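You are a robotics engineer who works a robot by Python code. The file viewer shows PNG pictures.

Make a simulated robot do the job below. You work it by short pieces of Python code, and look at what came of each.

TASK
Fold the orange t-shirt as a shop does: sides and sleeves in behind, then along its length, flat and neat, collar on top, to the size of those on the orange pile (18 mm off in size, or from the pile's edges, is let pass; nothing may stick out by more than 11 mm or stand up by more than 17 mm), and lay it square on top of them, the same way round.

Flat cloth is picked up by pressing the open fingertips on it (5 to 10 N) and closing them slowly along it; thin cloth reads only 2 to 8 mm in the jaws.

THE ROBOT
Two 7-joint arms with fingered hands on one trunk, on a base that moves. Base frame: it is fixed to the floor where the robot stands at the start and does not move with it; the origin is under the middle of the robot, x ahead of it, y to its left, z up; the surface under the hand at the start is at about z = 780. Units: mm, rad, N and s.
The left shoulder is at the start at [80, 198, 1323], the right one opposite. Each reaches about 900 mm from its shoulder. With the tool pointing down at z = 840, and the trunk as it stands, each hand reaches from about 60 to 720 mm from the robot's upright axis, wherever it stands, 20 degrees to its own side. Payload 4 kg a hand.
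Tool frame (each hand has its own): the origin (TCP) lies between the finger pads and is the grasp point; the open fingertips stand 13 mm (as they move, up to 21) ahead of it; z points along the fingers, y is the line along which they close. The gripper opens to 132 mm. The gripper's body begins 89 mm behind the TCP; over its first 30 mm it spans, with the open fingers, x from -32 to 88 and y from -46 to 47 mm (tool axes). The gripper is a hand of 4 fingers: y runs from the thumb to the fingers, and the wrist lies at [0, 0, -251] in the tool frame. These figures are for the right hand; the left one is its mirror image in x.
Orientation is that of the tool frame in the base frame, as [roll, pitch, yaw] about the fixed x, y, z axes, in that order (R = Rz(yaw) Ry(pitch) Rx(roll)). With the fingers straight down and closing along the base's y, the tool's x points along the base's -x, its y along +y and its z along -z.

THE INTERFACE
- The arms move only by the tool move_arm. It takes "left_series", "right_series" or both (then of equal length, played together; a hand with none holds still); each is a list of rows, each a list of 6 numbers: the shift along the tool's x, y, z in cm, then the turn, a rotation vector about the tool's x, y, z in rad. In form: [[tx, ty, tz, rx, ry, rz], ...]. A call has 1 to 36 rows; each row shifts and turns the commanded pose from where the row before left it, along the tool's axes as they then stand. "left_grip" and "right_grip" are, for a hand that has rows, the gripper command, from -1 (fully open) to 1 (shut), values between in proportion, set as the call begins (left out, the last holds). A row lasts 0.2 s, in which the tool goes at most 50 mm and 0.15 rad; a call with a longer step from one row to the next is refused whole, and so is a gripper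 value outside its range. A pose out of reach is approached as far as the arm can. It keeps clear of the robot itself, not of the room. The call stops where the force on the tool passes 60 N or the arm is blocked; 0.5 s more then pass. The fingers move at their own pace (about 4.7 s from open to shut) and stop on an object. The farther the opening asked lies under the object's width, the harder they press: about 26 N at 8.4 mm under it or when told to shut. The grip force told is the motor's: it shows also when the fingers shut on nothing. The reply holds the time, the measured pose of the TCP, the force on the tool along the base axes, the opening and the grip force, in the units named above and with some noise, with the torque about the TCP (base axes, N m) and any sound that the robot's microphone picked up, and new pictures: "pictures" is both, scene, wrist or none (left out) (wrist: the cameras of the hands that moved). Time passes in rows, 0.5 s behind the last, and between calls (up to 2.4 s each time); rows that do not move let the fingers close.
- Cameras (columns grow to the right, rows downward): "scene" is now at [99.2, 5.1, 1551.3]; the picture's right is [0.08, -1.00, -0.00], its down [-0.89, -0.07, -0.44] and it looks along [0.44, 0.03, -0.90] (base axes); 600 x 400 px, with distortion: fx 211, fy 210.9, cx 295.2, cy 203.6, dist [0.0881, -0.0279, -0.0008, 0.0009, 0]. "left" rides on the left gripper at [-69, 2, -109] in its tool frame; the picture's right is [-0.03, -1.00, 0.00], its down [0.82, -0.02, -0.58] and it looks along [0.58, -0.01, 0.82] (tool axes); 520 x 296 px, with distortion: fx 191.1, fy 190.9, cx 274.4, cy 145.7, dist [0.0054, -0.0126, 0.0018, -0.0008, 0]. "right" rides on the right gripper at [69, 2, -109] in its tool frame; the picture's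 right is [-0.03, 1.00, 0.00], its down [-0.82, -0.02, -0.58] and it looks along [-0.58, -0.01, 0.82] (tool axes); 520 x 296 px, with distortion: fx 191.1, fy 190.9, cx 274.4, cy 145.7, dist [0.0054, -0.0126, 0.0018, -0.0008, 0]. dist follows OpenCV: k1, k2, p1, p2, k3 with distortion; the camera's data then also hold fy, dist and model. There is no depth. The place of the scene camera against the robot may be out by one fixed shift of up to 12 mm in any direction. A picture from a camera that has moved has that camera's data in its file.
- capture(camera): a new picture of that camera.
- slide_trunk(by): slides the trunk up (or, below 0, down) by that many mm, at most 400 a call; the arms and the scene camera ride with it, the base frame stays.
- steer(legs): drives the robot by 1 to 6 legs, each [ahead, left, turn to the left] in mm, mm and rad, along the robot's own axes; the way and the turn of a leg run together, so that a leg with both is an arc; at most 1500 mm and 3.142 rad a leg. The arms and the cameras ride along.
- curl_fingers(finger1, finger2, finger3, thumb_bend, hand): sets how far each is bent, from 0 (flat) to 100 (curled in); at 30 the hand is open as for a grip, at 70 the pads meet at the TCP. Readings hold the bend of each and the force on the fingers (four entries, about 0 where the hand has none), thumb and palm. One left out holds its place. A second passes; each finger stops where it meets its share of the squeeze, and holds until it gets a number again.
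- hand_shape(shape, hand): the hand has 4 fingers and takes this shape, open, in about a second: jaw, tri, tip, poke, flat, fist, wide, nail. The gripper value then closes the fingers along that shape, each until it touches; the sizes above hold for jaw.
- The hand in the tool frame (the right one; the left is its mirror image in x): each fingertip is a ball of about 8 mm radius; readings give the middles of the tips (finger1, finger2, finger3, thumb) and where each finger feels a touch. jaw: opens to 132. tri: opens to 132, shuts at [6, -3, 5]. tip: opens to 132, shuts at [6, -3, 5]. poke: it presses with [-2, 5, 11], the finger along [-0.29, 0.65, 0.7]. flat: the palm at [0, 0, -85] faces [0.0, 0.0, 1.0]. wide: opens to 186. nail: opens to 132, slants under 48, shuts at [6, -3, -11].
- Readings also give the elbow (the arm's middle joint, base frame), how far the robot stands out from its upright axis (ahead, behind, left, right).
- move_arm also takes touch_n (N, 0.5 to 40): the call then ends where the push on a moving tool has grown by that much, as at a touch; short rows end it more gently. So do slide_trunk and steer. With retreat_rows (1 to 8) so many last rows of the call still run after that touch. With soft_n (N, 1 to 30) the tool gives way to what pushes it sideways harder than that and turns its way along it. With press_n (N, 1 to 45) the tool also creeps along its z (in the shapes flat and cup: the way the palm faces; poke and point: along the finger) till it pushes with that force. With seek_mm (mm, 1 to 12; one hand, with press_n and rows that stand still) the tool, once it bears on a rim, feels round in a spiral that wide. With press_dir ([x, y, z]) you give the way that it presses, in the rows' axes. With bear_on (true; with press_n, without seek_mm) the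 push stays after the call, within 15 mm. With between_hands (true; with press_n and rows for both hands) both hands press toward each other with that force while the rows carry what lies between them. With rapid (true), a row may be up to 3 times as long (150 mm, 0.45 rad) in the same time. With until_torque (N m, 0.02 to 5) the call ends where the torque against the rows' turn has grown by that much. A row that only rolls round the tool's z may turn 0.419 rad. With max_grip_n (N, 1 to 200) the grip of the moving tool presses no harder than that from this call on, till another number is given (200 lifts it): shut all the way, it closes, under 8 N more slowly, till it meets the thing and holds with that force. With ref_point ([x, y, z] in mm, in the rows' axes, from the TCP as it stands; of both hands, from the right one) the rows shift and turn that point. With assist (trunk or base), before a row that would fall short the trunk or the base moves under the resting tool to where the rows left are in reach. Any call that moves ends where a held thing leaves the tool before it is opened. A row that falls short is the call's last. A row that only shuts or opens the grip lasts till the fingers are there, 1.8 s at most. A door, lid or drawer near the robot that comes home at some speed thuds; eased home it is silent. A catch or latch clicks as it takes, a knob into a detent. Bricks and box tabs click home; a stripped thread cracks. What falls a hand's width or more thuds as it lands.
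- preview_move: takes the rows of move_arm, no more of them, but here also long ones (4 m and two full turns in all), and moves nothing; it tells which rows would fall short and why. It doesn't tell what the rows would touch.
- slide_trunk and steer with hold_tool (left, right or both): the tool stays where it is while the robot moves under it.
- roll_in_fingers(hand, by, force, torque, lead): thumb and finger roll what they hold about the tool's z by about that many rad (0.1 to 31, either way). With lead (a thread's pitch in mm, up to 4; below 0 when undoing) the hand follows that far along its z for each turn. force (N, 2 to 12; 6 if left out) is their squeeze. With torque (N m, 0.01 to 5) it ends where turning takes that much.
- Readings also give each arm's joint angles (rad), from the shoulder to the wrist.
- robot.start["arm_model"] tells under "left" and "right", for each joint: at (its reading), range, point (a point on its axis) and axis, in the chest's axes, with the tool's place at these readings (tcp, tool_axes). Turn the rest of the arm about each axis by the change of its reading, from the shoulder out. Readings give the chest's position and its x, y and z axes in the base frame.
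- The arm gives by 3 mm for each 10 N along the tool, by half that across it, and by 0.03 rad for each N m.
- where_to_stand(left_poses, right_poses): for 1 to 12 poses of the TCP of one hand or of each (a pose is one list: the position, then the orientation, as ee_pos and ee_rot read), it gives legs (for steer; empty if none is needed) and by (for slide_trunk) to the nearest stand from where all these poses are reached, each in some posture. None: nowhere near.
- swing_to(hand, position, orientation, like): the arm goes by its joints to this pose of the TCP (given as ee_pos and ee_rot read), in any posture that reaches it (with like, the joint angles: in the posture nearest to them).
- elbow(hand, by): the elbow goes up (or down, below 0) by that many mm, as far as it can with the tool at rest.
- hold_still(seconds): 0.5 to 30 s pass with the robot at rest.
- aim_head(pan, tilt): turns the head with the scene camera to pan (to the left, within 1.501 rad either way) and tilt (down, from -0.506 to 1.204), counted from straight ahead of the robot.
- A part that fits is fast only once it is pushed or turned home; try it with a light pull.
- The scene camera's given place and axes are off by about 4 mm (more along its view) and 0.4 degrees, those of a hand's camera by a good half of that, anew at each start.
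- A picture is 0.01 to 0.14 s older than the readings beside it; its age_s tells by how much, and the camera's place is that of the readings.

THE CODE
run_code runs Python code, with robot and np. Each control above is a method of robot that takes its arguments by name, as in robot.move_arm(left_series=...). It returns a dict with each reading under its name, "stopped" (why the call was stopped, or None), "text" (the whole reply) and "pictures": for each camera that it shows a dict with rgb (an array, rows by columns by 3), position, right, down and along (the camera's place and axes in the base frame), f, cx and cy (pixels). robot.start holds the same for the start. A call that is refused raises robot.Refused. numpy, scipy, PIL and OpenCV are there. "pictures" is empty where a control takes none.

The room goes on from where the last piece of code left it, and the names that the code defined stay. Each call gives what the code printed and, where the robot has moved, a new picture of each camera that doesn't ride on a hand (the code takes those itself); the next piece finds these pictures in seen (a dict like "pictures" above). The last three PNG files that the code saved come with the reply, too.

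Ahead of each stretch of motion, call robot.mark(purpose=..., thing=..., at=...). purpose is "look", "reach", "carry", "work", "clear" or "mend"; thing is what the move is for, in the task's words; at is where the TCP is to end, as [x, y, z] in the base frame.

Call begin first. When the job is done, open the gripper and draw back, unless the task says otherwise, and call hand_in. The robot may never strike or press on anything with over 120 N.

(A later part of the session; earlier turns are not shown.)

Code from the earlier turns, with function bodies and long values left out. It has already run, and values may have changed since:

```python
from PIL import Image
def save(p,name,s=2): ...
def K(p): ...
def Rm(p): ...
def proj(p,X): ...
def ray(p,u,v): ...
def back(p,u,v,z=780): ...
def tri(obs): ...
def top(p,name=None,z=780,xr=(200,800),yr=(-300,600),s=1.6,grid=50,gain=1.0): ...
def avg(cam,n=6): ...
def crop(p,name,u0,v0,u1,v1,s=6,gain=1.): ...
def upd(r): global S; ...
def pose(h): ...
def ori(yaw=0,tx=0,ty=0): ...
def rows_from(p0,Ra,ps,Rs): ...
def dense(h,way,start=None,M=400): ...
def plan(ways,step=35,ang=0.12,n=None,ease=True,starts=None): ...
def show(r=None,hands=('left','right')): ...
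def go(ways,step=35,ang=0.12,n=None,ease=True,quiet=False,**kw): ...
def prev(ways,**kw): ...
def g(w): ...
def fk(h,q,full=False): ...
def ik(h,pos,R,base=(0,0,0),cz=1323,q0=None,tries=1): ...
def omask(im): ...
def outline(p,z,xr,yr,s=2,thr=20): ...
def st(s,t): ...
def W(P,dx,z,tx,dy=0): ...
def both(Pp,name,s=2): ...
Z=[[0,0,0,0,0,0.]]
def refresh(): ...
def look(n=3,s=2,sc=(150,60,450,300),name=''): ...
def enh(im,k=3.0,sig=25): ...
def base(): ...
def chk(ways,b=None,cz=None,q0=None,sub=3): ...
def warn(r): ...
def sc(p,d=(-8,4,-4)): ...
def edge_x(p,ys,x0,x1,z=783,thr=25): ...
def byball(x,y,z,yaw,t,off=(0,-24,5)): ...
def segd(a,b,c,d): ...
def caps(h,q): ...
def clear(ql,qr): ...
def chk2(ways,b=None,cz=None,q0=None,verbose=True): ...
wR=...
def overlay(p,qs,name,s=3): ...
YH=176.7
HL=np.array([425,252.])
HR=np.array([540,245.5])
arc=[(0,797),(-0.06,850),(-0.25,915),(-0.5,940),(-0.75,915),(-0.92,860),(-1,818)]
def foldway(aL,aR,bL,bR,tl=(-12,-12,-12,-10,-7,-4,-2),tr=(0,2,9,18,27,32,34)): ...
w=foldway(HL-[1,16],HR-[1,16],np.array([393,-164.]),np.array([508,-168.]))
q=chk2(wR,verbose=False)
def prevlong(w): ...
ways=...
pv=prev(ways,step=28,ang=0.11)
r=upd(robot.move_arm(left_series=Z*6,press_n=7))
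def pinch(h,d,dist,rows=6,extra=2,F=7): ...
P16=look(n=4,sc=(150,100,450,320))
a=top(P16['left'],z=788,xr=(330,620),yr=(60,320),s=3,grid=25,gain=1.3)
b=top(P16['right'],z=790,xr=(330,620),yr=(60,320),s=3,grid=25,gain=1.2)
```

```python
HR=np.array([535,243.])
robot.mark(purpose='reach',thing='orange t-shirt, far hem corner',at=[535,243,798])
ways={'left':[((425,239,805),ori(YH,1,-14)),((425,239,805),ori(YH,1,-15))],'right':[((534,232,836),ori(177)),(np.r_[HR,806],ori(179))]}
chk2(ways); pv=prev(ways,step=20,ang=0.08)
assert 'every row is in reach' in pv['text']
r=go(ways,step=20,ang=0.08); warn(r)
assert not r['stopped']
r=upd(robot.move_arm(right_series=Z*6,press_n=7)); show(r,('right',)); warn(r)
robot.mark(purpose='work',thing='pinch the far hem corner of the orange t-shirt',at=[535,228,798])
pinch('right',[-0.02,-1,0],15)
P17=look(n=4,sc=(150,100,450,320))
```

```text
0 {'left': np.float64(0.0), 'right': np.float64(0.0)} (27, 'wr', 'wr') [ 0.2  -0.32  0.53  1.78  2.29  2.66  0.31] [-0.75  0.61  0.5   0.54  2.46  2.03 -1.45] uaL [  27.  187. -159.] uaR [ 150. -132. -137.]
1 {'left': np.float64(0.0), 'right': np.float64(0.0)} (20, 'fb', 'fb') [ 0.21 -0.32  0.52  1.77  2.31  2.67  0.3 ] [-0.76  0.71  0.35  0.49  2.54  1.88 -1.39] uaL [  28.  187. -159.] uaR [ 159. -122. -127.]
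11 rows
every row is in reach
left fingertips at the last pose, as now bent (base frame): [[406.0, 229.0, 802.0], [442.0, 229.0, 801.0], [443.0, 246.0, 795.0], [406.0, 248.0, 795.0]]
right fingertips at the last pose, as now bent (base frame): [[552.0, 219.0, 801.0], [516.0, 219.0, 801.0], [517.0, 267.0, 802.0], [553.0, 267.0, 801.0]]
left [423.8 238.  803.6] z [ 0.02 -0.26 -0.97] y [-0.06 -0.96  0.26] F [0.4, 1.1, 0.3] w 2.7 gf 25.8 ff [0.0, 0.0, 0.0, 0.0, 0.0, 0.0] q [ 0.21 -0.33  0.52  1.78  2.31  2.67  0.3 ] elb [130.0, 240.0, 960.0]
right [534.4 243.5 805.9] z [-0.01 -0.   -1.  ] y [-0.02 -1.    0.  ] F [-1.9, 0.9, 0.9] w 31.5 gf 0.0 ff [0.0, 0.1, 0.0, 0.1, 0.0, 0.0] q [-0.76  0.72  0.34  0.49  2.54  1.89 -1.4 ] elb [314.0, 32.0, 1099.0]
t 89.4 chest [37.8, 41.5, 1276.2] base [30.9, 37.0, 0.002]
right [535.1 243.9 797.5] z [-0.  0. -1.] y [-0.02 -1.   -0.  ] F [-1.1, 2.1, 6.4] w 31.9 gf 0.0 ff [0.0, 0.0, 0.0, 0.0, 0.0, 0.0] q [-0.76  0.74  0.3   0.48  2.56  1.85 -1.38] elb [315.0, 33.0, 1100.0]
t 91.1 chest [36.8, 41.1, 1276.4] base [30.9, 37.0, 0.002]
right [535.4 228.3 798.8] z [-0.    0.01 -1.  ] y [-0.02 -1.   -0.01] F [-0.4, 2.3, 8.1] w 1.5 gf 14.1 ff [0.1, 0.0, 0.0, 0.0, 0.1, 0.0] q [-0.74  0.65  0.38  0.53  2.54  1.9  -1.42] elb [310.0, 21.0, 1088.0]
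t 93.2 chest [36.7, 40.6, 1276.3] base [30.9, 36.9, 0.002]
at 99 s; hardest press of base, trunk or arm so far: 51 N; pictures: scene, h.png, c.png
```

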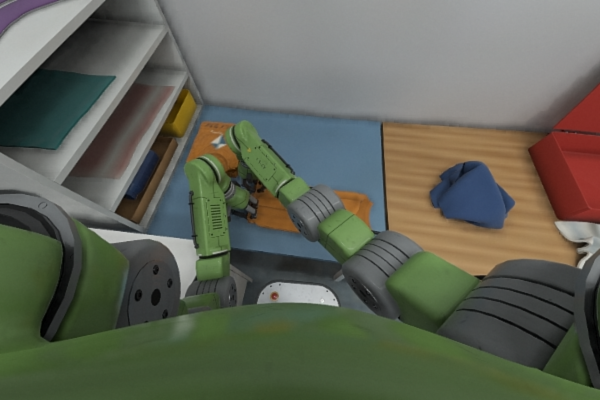

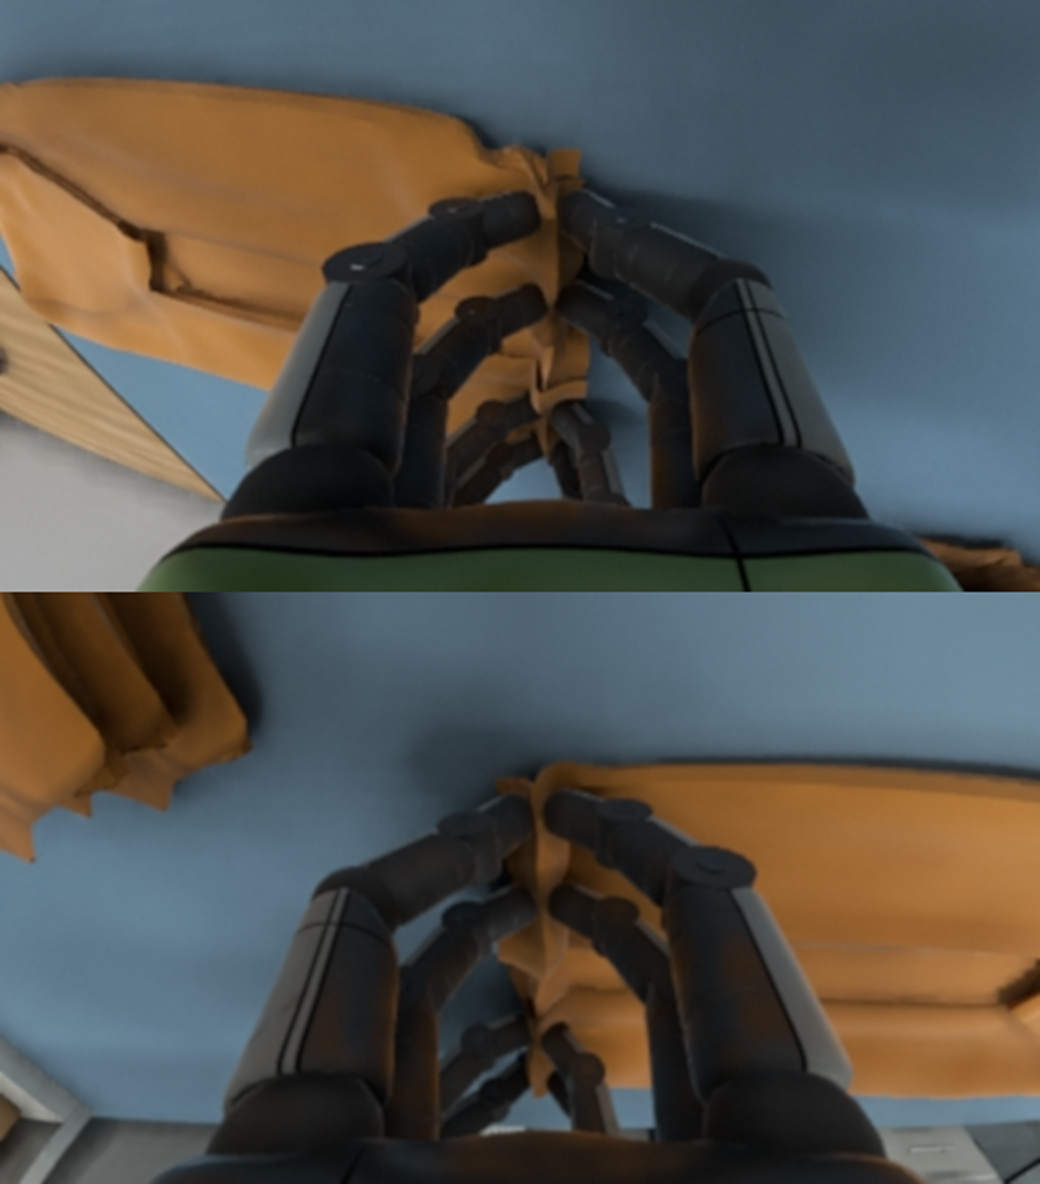

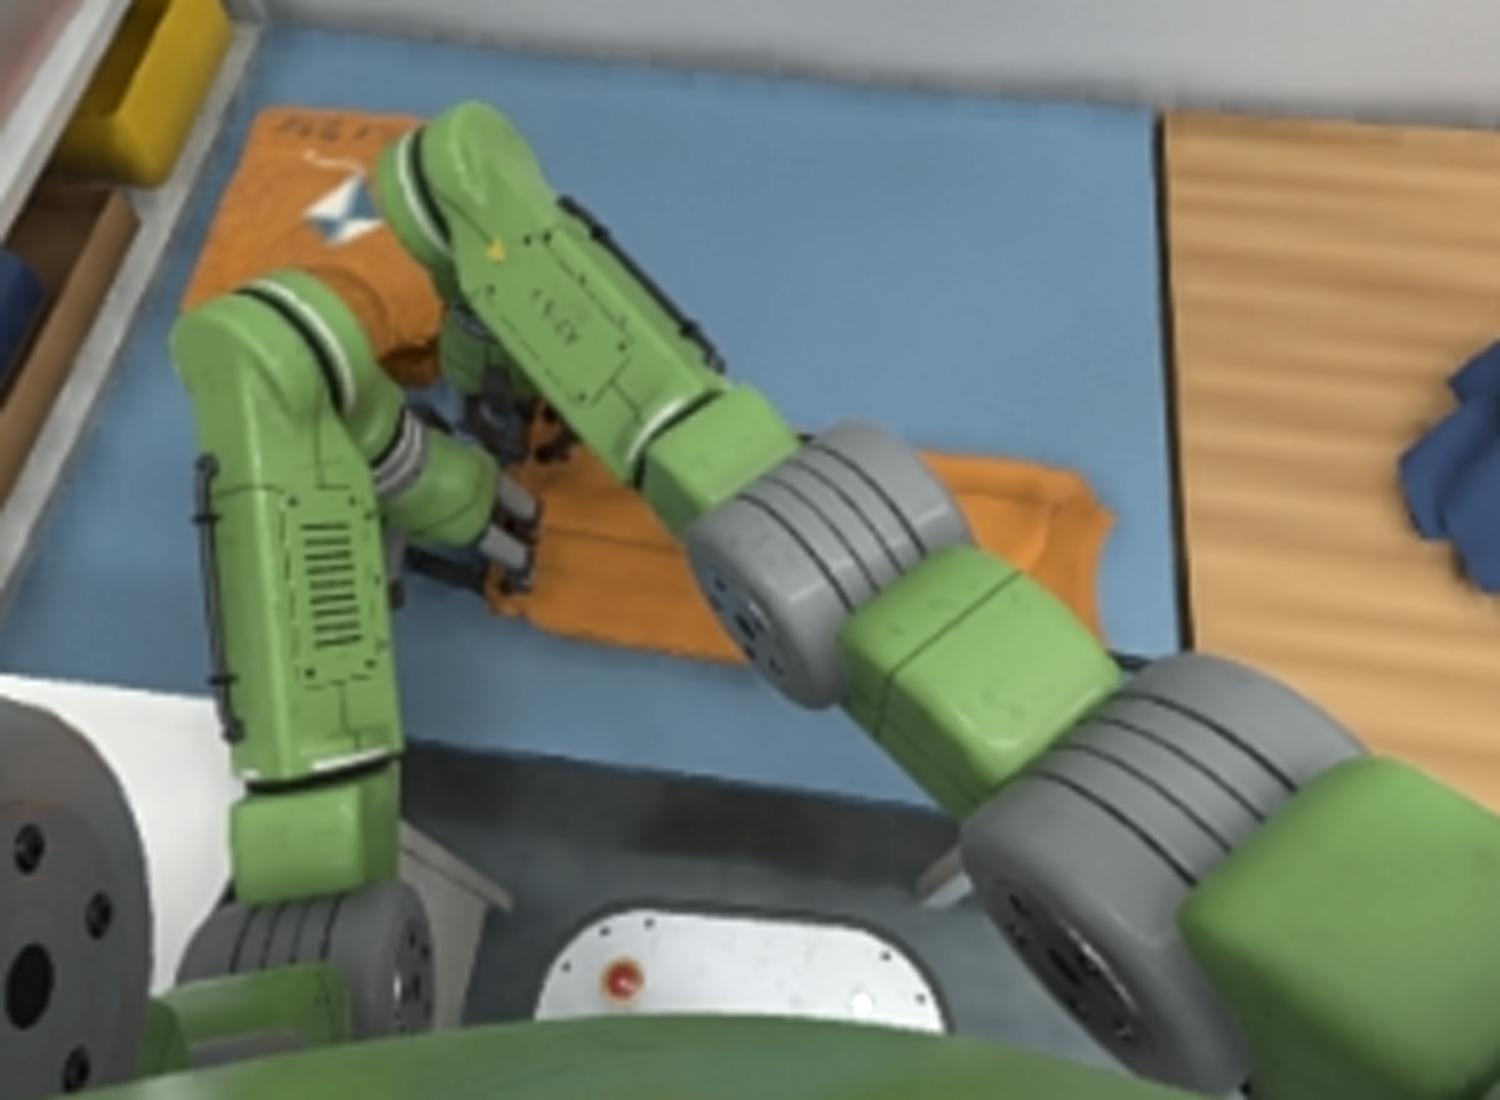

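```python
robot.mark(purpose='work',thing='fold the orange t-shirt along its length, hem to collar',at=[393,-164,818])
L=[(420,224,852,-14),(414,165,922,-13),(408,78,955,-10)]
R_=[(534,215,852,2),(530,157,922,7),(524,71,955,15)]
ways={'left':[((x,y,z),ori(YH,0,t)) for x,y,z,t in L],'right':[((x,y,z),ori(177.5,0,t)) for x,y,z,t in R_]}
chk2(ways); pv=prev(ways,step=22,ang=0.08)
assert 'every row is in reach' in pv['text']
r=go(ways,step=22,ang=0.08); warn(r)
P18=look(n=3,sc=(150,60,450,320))
```

```text
0 {'left': np.float64(0.0), 'right': np.float64(0.0)} (29, 'wr', 'wr') [ 0.15 -0.52  0.94  1.61  2.15  2.83  0.22] [-0.71  0.5   0.62  0.62  2.44  2.12 -1.54] uaL [  -3.  185. -146.] uaR [ 140. -145. -147.]
1 {'left': np.float64(0.0), 'right': np.float64(0.0)} (33, 'wr', 'wr') [-0.06 -0.78  1.46  1.4   2.13  2.83  0.42] [-0.6   0.21  1.03  0.71  2.33  2.41 -1.81] uaL [ -39.  204. -119.] uaR [ 108. -178. -164.]
2 {'left': np.float64(0.0), 'right': np.float64(0.0)} (36, 'wr', 'wr') [-0.38 -0.75  1.62  1.26  2.06  2.83  0.72] [-0.38 -0.1   1.31  0.85  2.38  2.56 -2.06] uaL [ -27.  240. -123.] uaR [  64. -204. -167.]
15 rows
every row is in reach
left fingertips at the last pose, as now bent (base frame): [[391.0, 71.0, 953.0], [427.0, 71.0, 952.0], [428.0, 87.0, 948.0], [391.0, 88.0, 949.0]]
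right fingertips at the last pose, as now bent (base frame): [[541.0, 66.0, 943.0], [505.0, 68.0, 944.0], [505.0, 85.0, 949.0], [541.0, 82.0, 949.0]]
left [409.7  79.4 955.9] z [ 0.   -0.18 -0.98] y [-0.05 -0.98  0.18] F [0.1, 0.0, 0.1] w 2.7 gf 26.0 ff [0.0, 0.1, 0.0, 0.0, 0.0, 0.0] q [-0.37 -0.73  1.57  1.31  2.02  2.88  0.67] elb [150.0, 224.0, 1070.0]
right [522.9  70.8 951.3] z [-0.    0.26 -0.97] y [-0.04 -0.97 -0.26] F [-1.8, 2.1, -1.5] w 2.3 gf 26.3 ff [0.1, 0.1, 0.0, 0.0, 0.0, 0.0] q [-0.39 -0.07  1.19  0.97  2.33  2.62 -2.11] elb [260.0, -100.0, 1073.0]
t 104.1 chest [37.4, 40.0, 1280.2] base [30.9, 37.0, 0.002]
at 104 s; hardest press of base, trunk or arm so far: 51 N; pictures: scene, h.png, c.png
```

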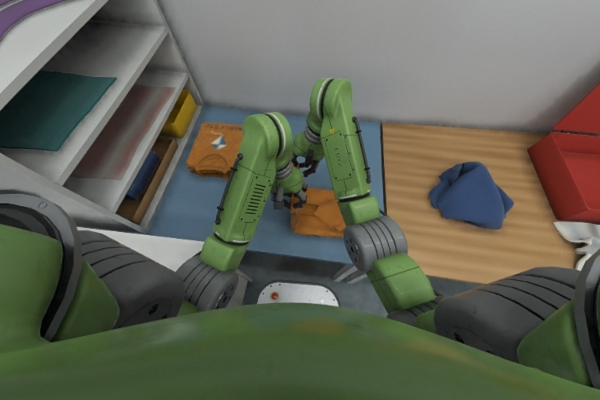

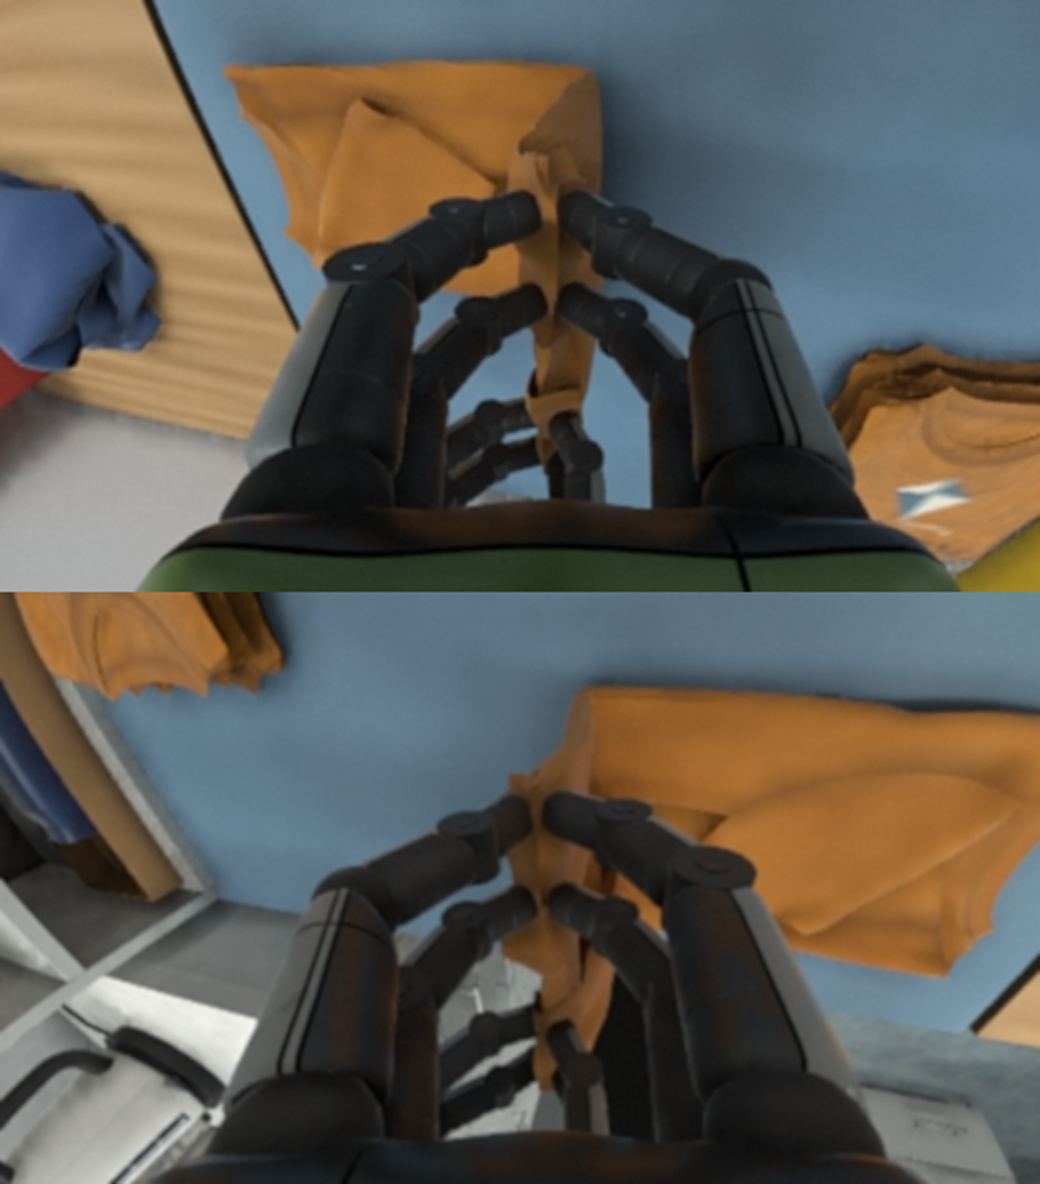

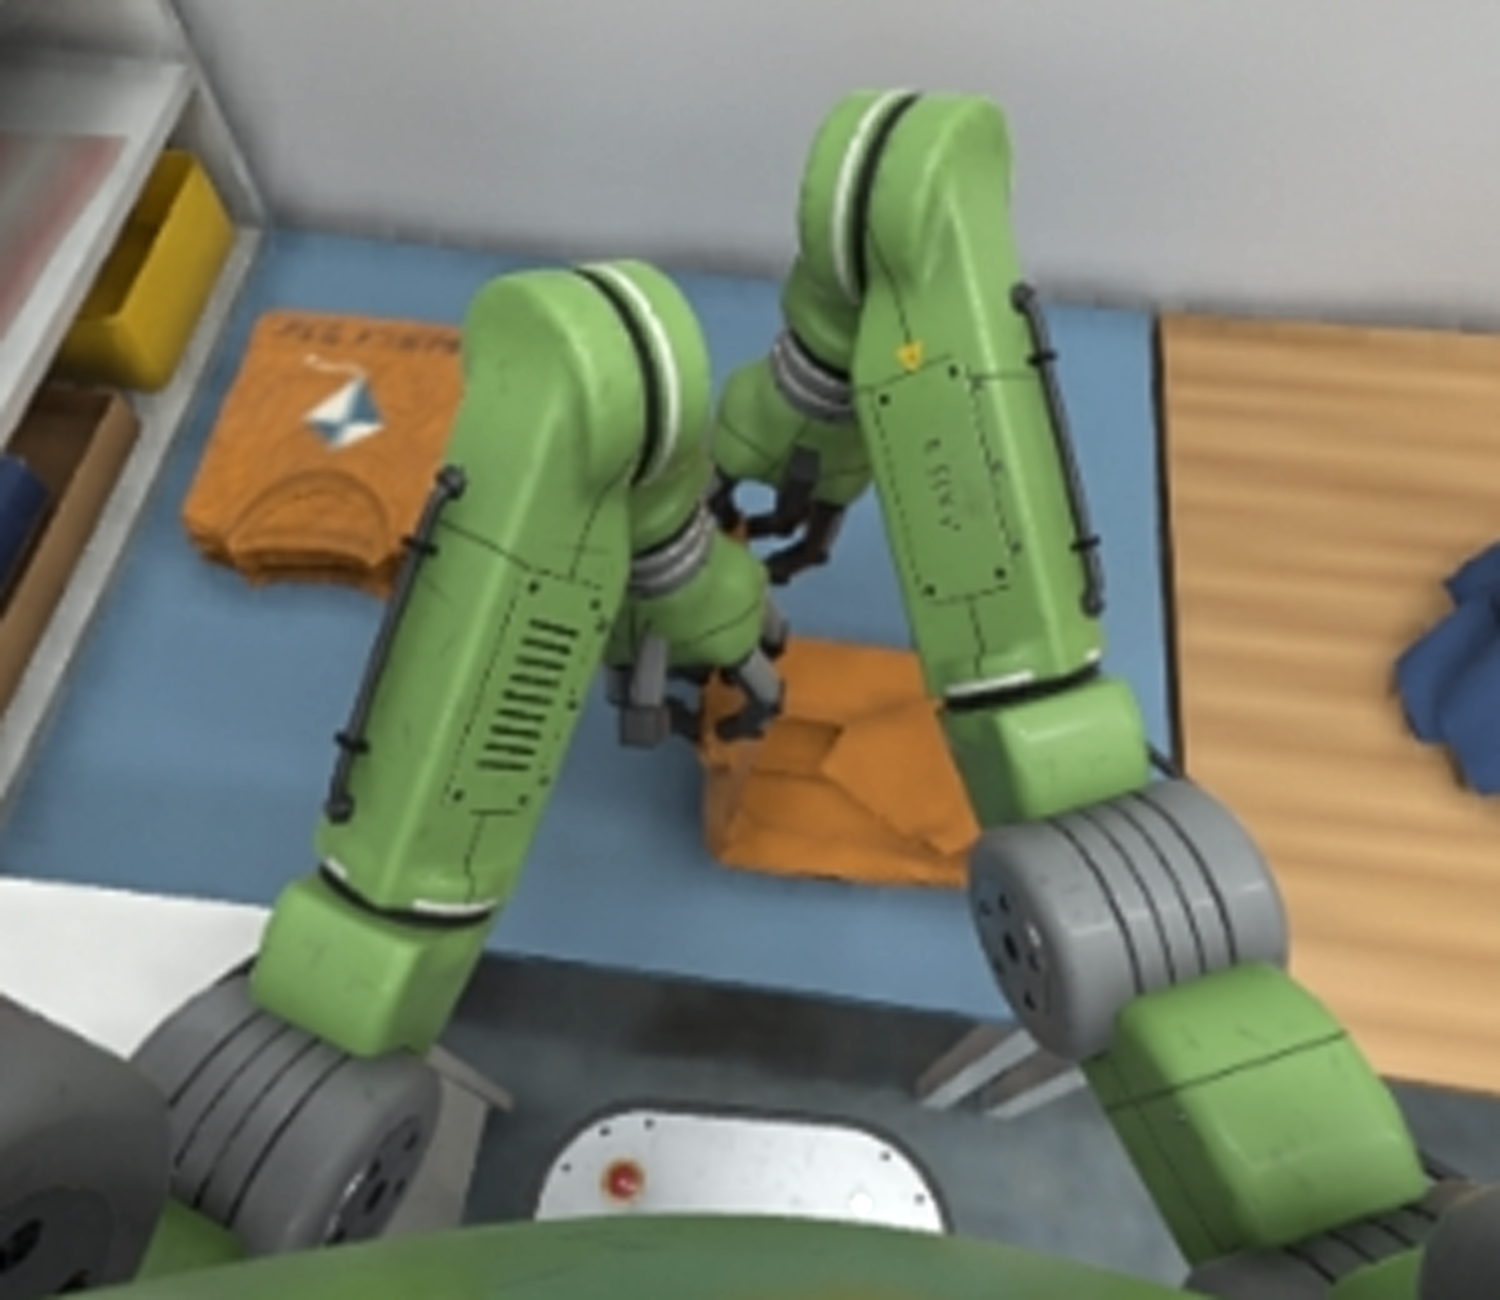

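```python
P18={c:avg(c,8) for c in ['scene','left','right']}
a=top(P18['left'],z=786,xr=(320,600),yr=(-240,110),s=2.3,grid=25,gain=1.3);b=top(P18['right'],z=786,xr=(320,600),yr=(-240,110),s=2.3,grid=25,gain=1.2)
Image.fromarray(enh(np.hstack([a,b]),2)).save('t.png')
crop(P18['left'],'a.png',100,15,330,170,6,1.4)
r=upd(robot.steer(legs=[[-5,-85,0]])); show(r); warn(r)
P19=look(n=3,sc=(150,60,450,320))
import os; os.remove('c.png')
```

```text
left [403.9  -8.6 955.7] z [ 0.   -0.18 -0.98] y [-0.05 -0.98  0.18] F [-0.2, 0.8, -0.1] w 2.7 gf 26.1 ff [0.1, 0.0, 0.0, 0.0, 0.0, 0.1] q [-0.37 -0.73  1.57  1.31  2.02  2.88  0.67] elb [144.0, 139.0, 1070.0]
right [517.3 -17.5 951.4] z [-0.    0.26 -0.97] y [-0.05 -0.96 -0.26] F [-1.2, 1.3, 2.6] w 2.3 gf 25.6 ff [0.0, 0.0, 0.0, 0.0, 0.1, 0.0] q [-0.38 -0.07  1.19  0.97  2.33  2.62 -2.11] elb [254.0, -185.0, 1073.0]
t 105.9 chest [31.7, -47.8, 1280.2] base [29.3, -43.9, -0.005]
at 106 s; hardest press of base, trunk or arm so far: 51 N; pictures: scene, t.png, a.png, h.png
```

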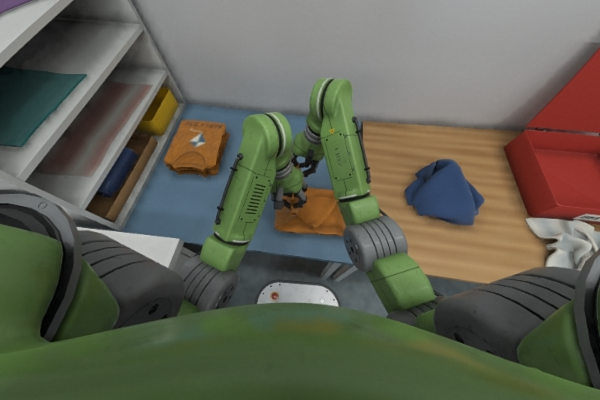

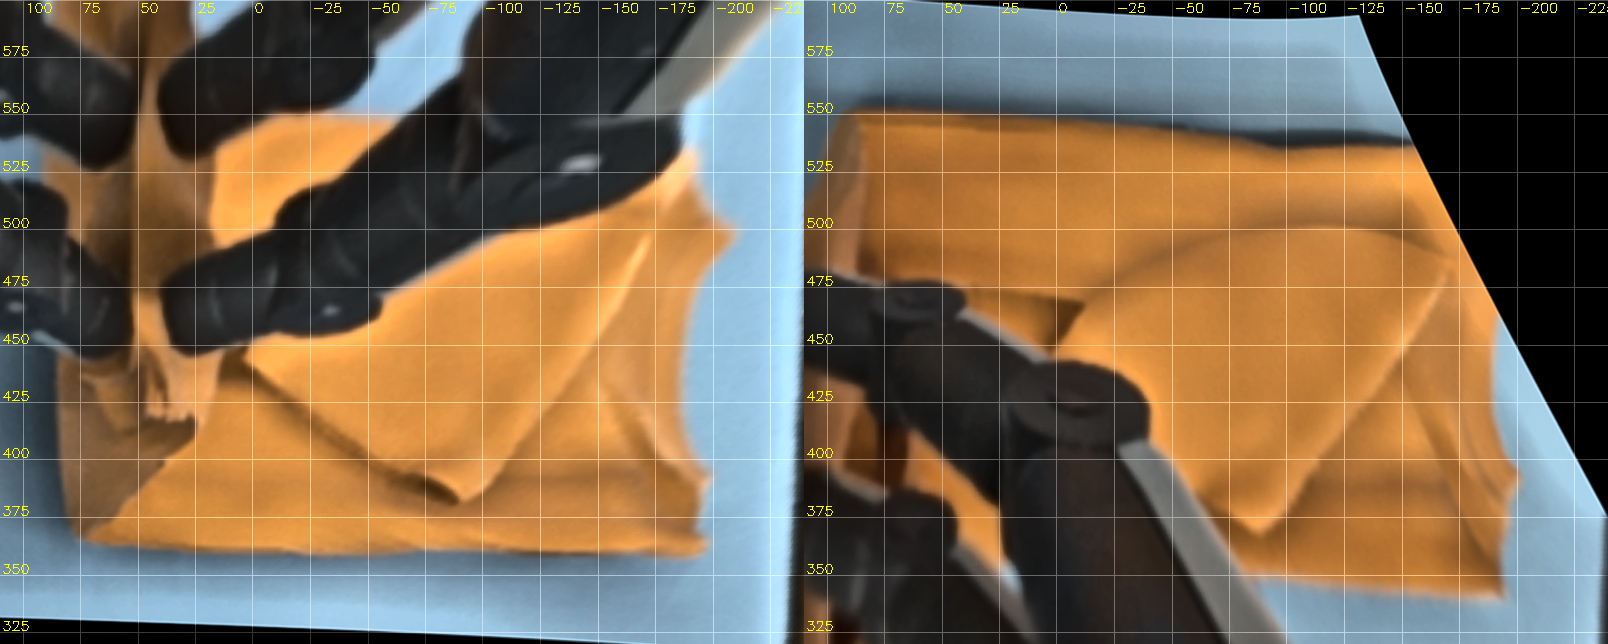

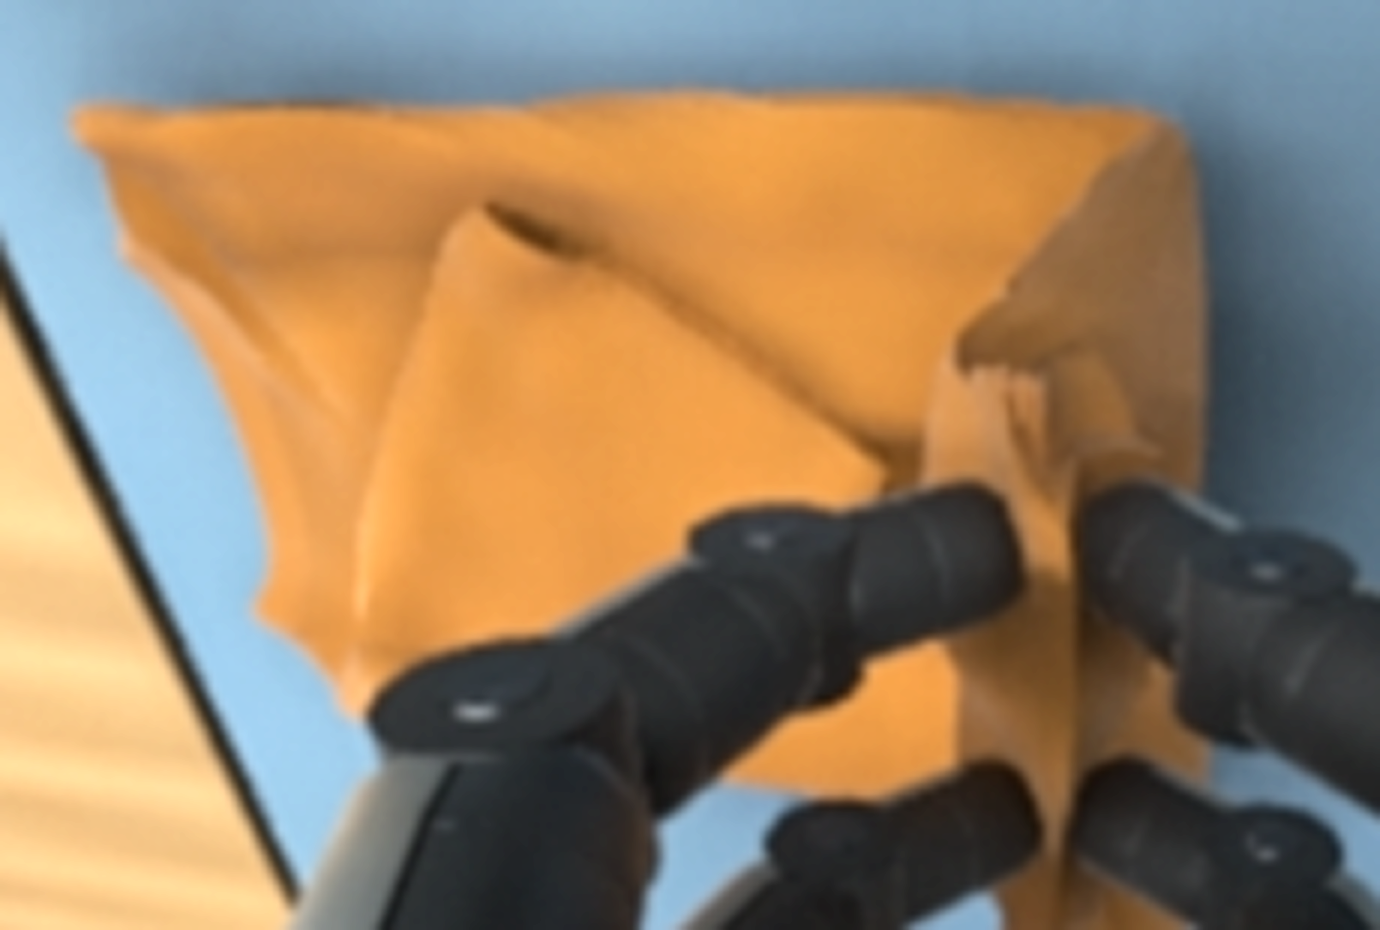

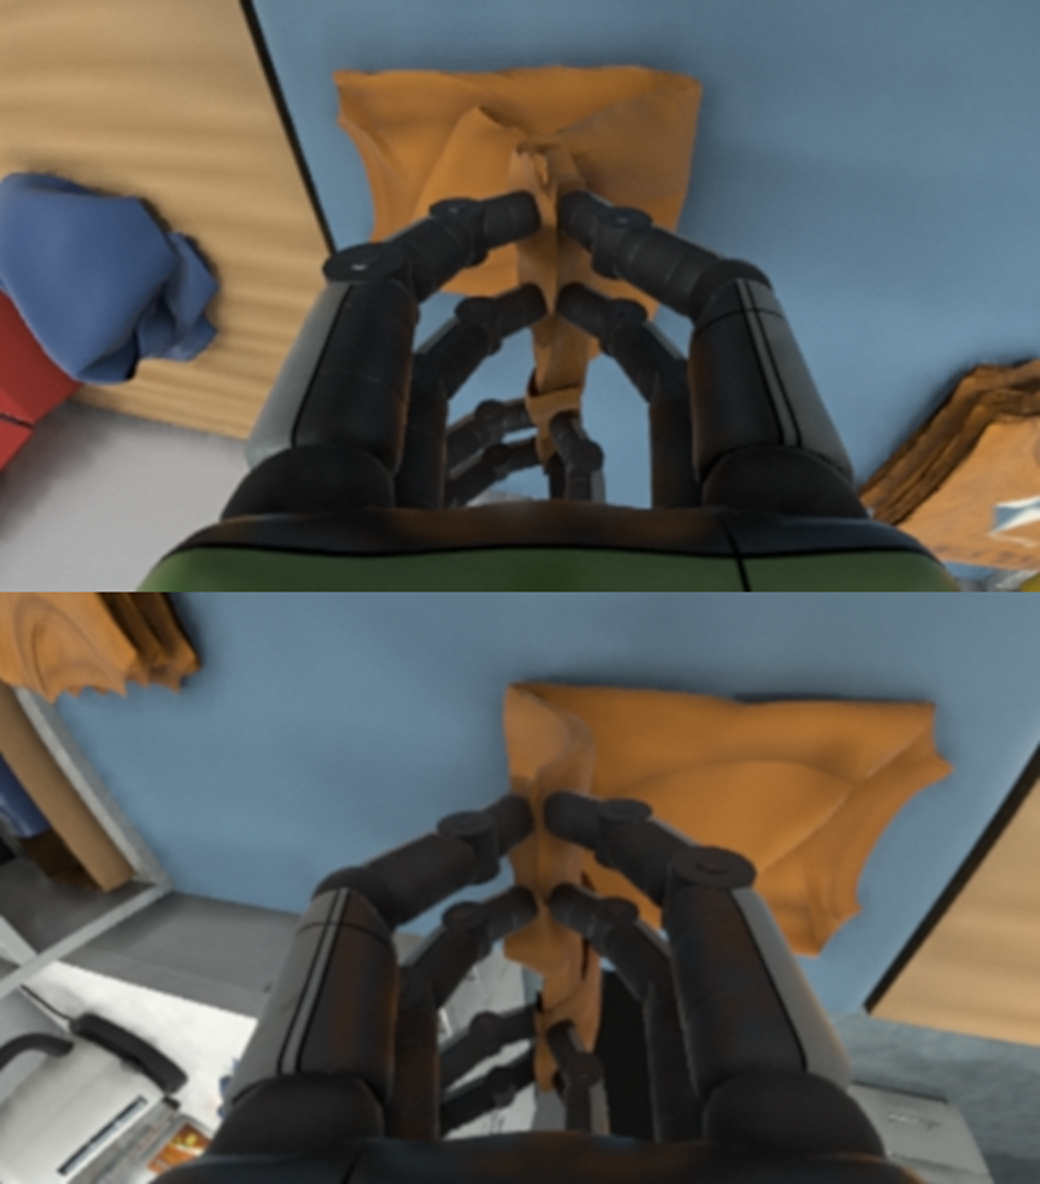

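```python
L=[(399,-75,925,-8),(394,-135,868,-6),(392,-163,826,-5)]
R_=[(514,-81,925,21),(509,-139,868,26),(507,-167,826,28)]
ways={'left':[((x,y,z),ori(178,0,t)) for x,y,z,t in L],'right':[((x,y,z),ori(178.5,0,t)) for x,y,z,t in R_]}
chk2(ways); pv=prev(ways,step=18,ang=0.08)
assert 'every row is in reach' in pv['text']
r=go(ways,step=18,ang=0.08); warn(r)
P20=look(n=6,sc=(200,100,450,300))
a=top(P20['left'],z=795,xr=(320,600),yr=(-240,110),s=2.3,grid=25,gain=1.3);b=top(P20['right'],z=795,xr=(320,600),yr=(-240,110),s=2.3,grid=25,gain=1.2)
Image.fromarray(enh(np.hstack([a,b]),2)).save('t.png')
```

```text
0 {'left': np.float64(0.0), 'right': np.float64(0.0)} (38, 'wr', 'wr') [-0.58 -0.5   1.32  1.31  2.04  2.8   0.95] [-0.19 -0.2   1.16  1.1   2.5   2.56 -2.23] uaL [  11.  242. -147.] uaR [  46. -204. -164.]
1 {'left': np.float64(0.0), 'right': np.float64(0.0)} (34, 'wr', 'fb') [-0.74 -0.27  0.99  1.31  2.2   2.55  1.28] [ 0.   -0.26  1.04  1.14  2.7   2.41 -2.31] uaL [  46.  228. -162.] uaR [  36. -197. -162.]
2 {'left': np.float64(0.0), 'right': np.float64(0.0)} (28, 'wr', 'fb') [-0.8  -0.16  0.82  1.27  2.32  2.37  1.47] [ 0.09 -0.25  0.95  1.11  2.8   2.3  -2.36] uaL [  61.  217. -166.] uaR [  38. -194. -163.]
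16 rows
every row is in reach
left fingertips at the last pose, as now bent (base frame): [[374.0, -170.0, 823.0], [410.0, -170.0, 822.0], [411.0, -153.0, 819.0], [374.0, -153.0, 820.0]]
right fingertips at the last pose, as now bent (base frame): [[525.0, -167.0, 818.0], [489.0, -167.0, 818.0], [490.0, -151.0, 828.0], [526.0, -153.0, 827.0]]
left [ 392.  -161.7  826.1] z [ 0.  -0.1 -1. ] y [-0.04 -0.99  0.1 ] F [0.6, 0.9, 1.3] w 2.7 gf 26.1 ff [0.0, 0.0, 0.0, 0.0, 0.1, 0.0] q [-0.8  -0.22  0.96  1.16  2.37  2.3   1.52] elb [181.0, 79.0, 1015.0]
right [ 507.1 -164.4  826.6] z [-0.    0.47 -0.88] y [-0.03 -0.88 -0.47] F [-1.0, 0.7, -0.3] w 2.3 gf 26.0 ff [0.0, 0.1, 0.1, 0.1, 0.0, 0.0] q [ 0.09 -0.25  0.94  1.12  2.79  2.32 -2.37] elb [202.0, -252.0, 1011.0]
t 110.4 chest [32.0, -46.1, 1279.3] base [29.3, -43.5, -0.005]
at 119 s; hardest press of base, trunk or arm so far: 51 N; pictures: scene, h.png, c.png, t.png
```

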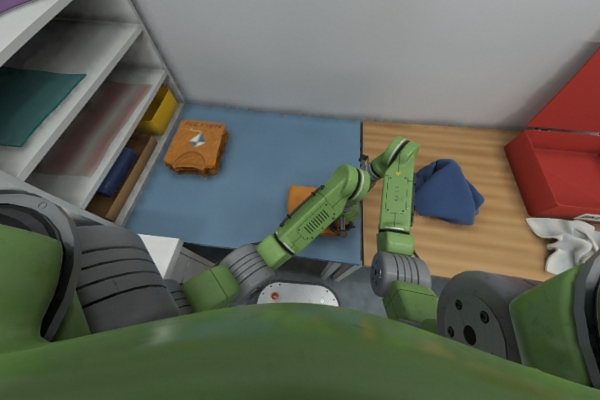

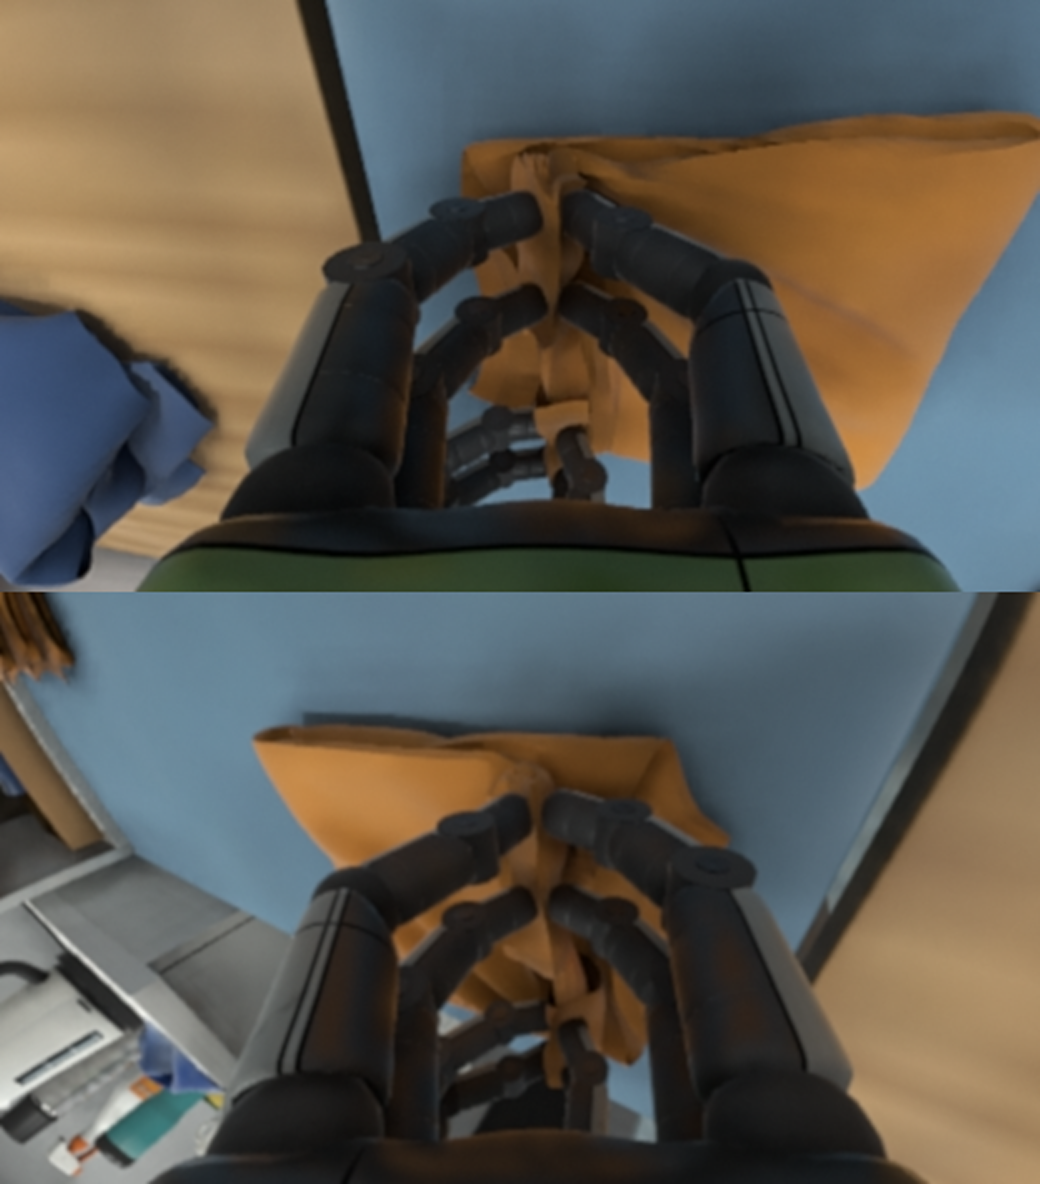

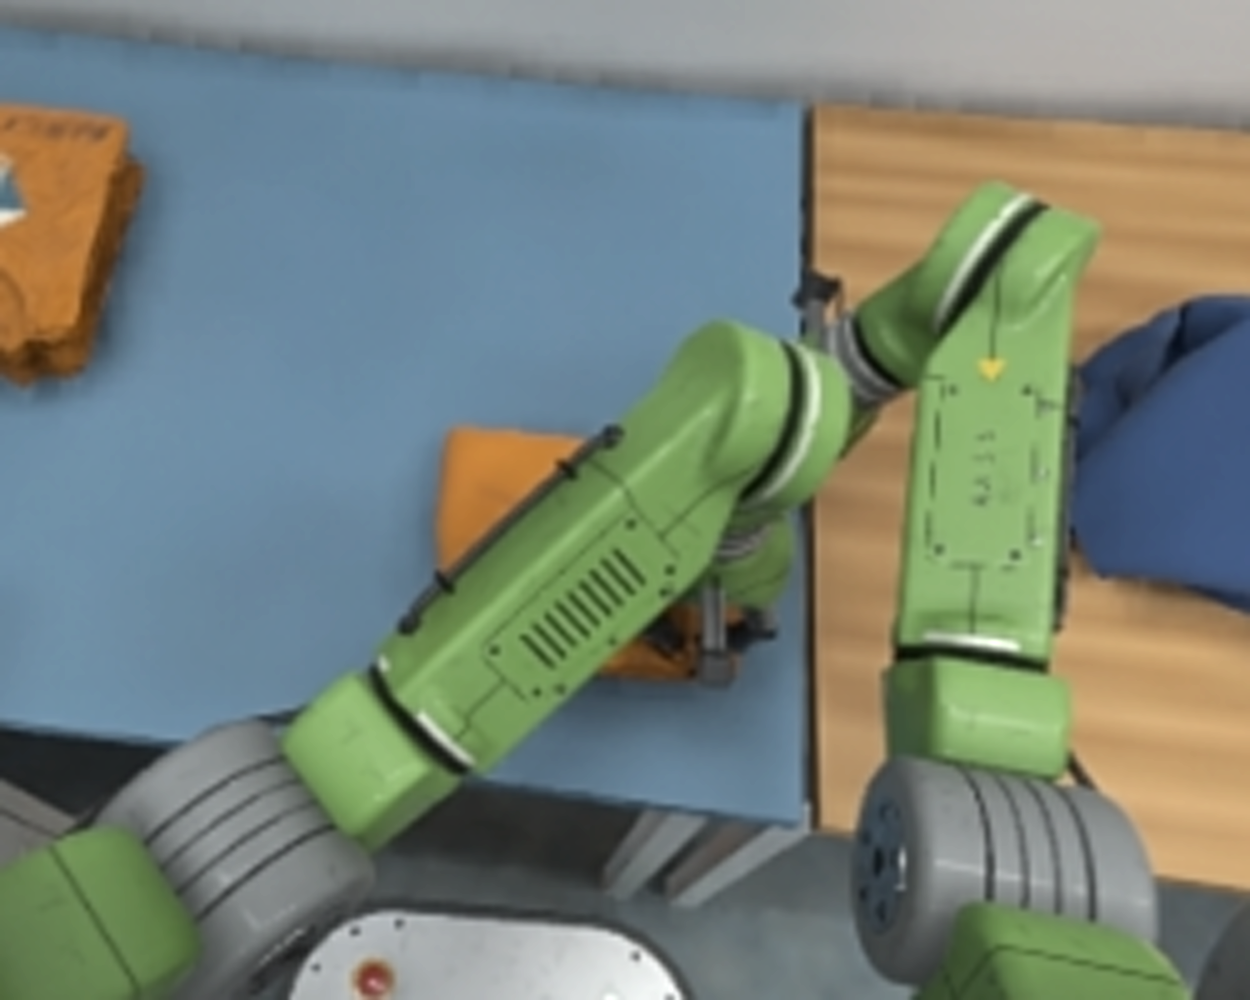

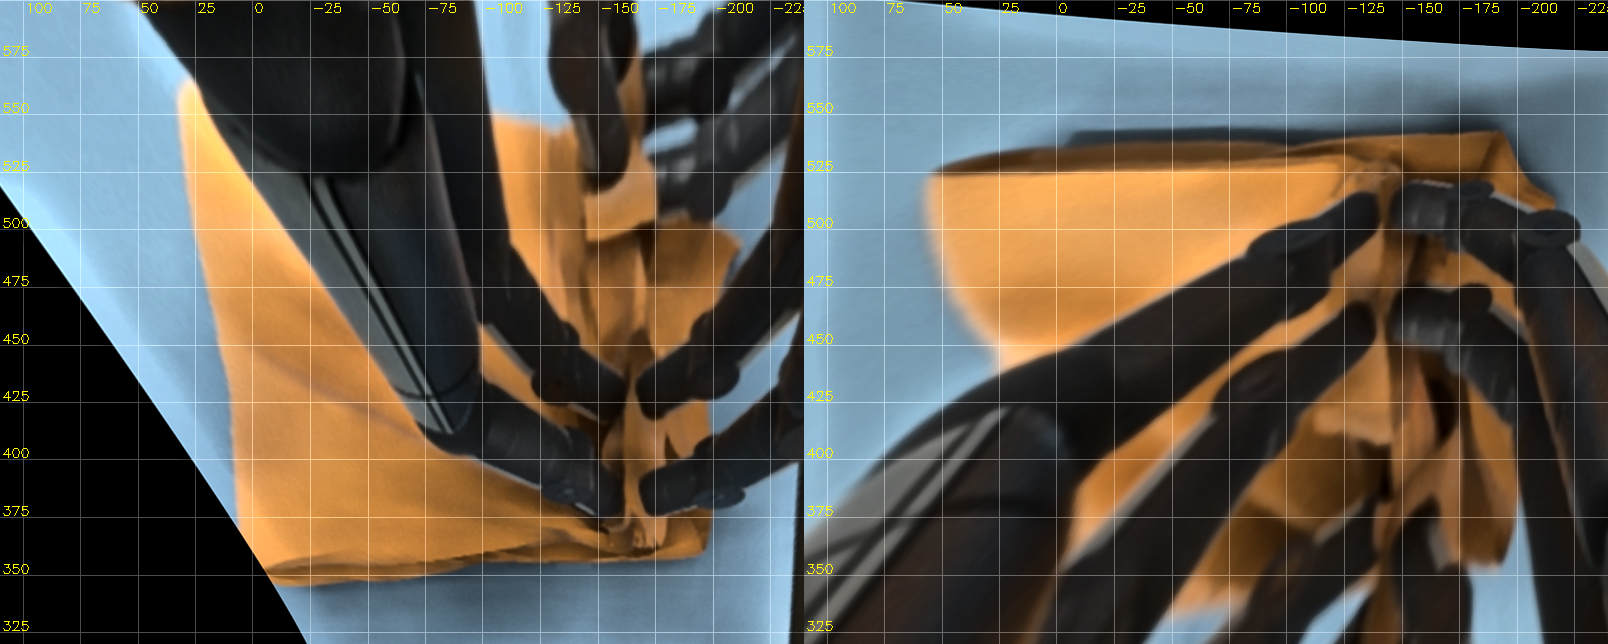

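```python
ps=sc(P20['scene'])
print(tri([(P20['left'],862/2-.25,488/2-.25),(P20['right'],254/2-.25,(740-592)/2-.25)]))
print(tri([(ps,200+450/5-.4,100+430/5-.4),(P20['right'],254/2-.25,(740-592)/2-.25)]))
for z in (790,805,820): print(z,[back(ps,200+u_/5-.4,100+v/5-.4,z).round() for u_,v in [(446,440),(437,520),(440,565)]],[back(P20['left'],u_/2,v/2,z).round() for u_,v in [(880,465),(955,325),(1035,200)]])
crop(P20['left'],'a.png',220,45,520,255,5,1.4);crop(P20['right'],'b.png',110,50,380,200,5,1.3)
```

```text
(array([532.8793119 ,   7.30754915, 813.98264526]), [array([1.3, 1.5]), array([ 2., -0.])])
(array([533.80535326,  13.55310854, 814.20331852]), [array([0.2, 0.5]), array([-2.1, -1.3])])
790 [array([541.,  19., 790.]), array([471.,  19., 790.]), array([434.,  14., 790.])] [array([545.,  35., 790.]), array([435.,  17., 790.]), array([376.,  13., 790.])]
805 [array([532.,  17., 805.]), array([464.,  18., 805.]), array([428.,  13., 805.])] [array([522.,  16., 805.]), array([423.,  -1., 805.]), array([370.,  -4., 805.])]
820 [array([524.,  16., 820.]), array([456.,  17., 820.]), array([421.,  12., 820.])] [array([499.,  -4., 820.]), array([412., -18., 820.]), array([365., -21., 820.])]
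at 119 s; hardest press of base, trunk or arm so far: 51 N; pictures: a.png, b.png
```

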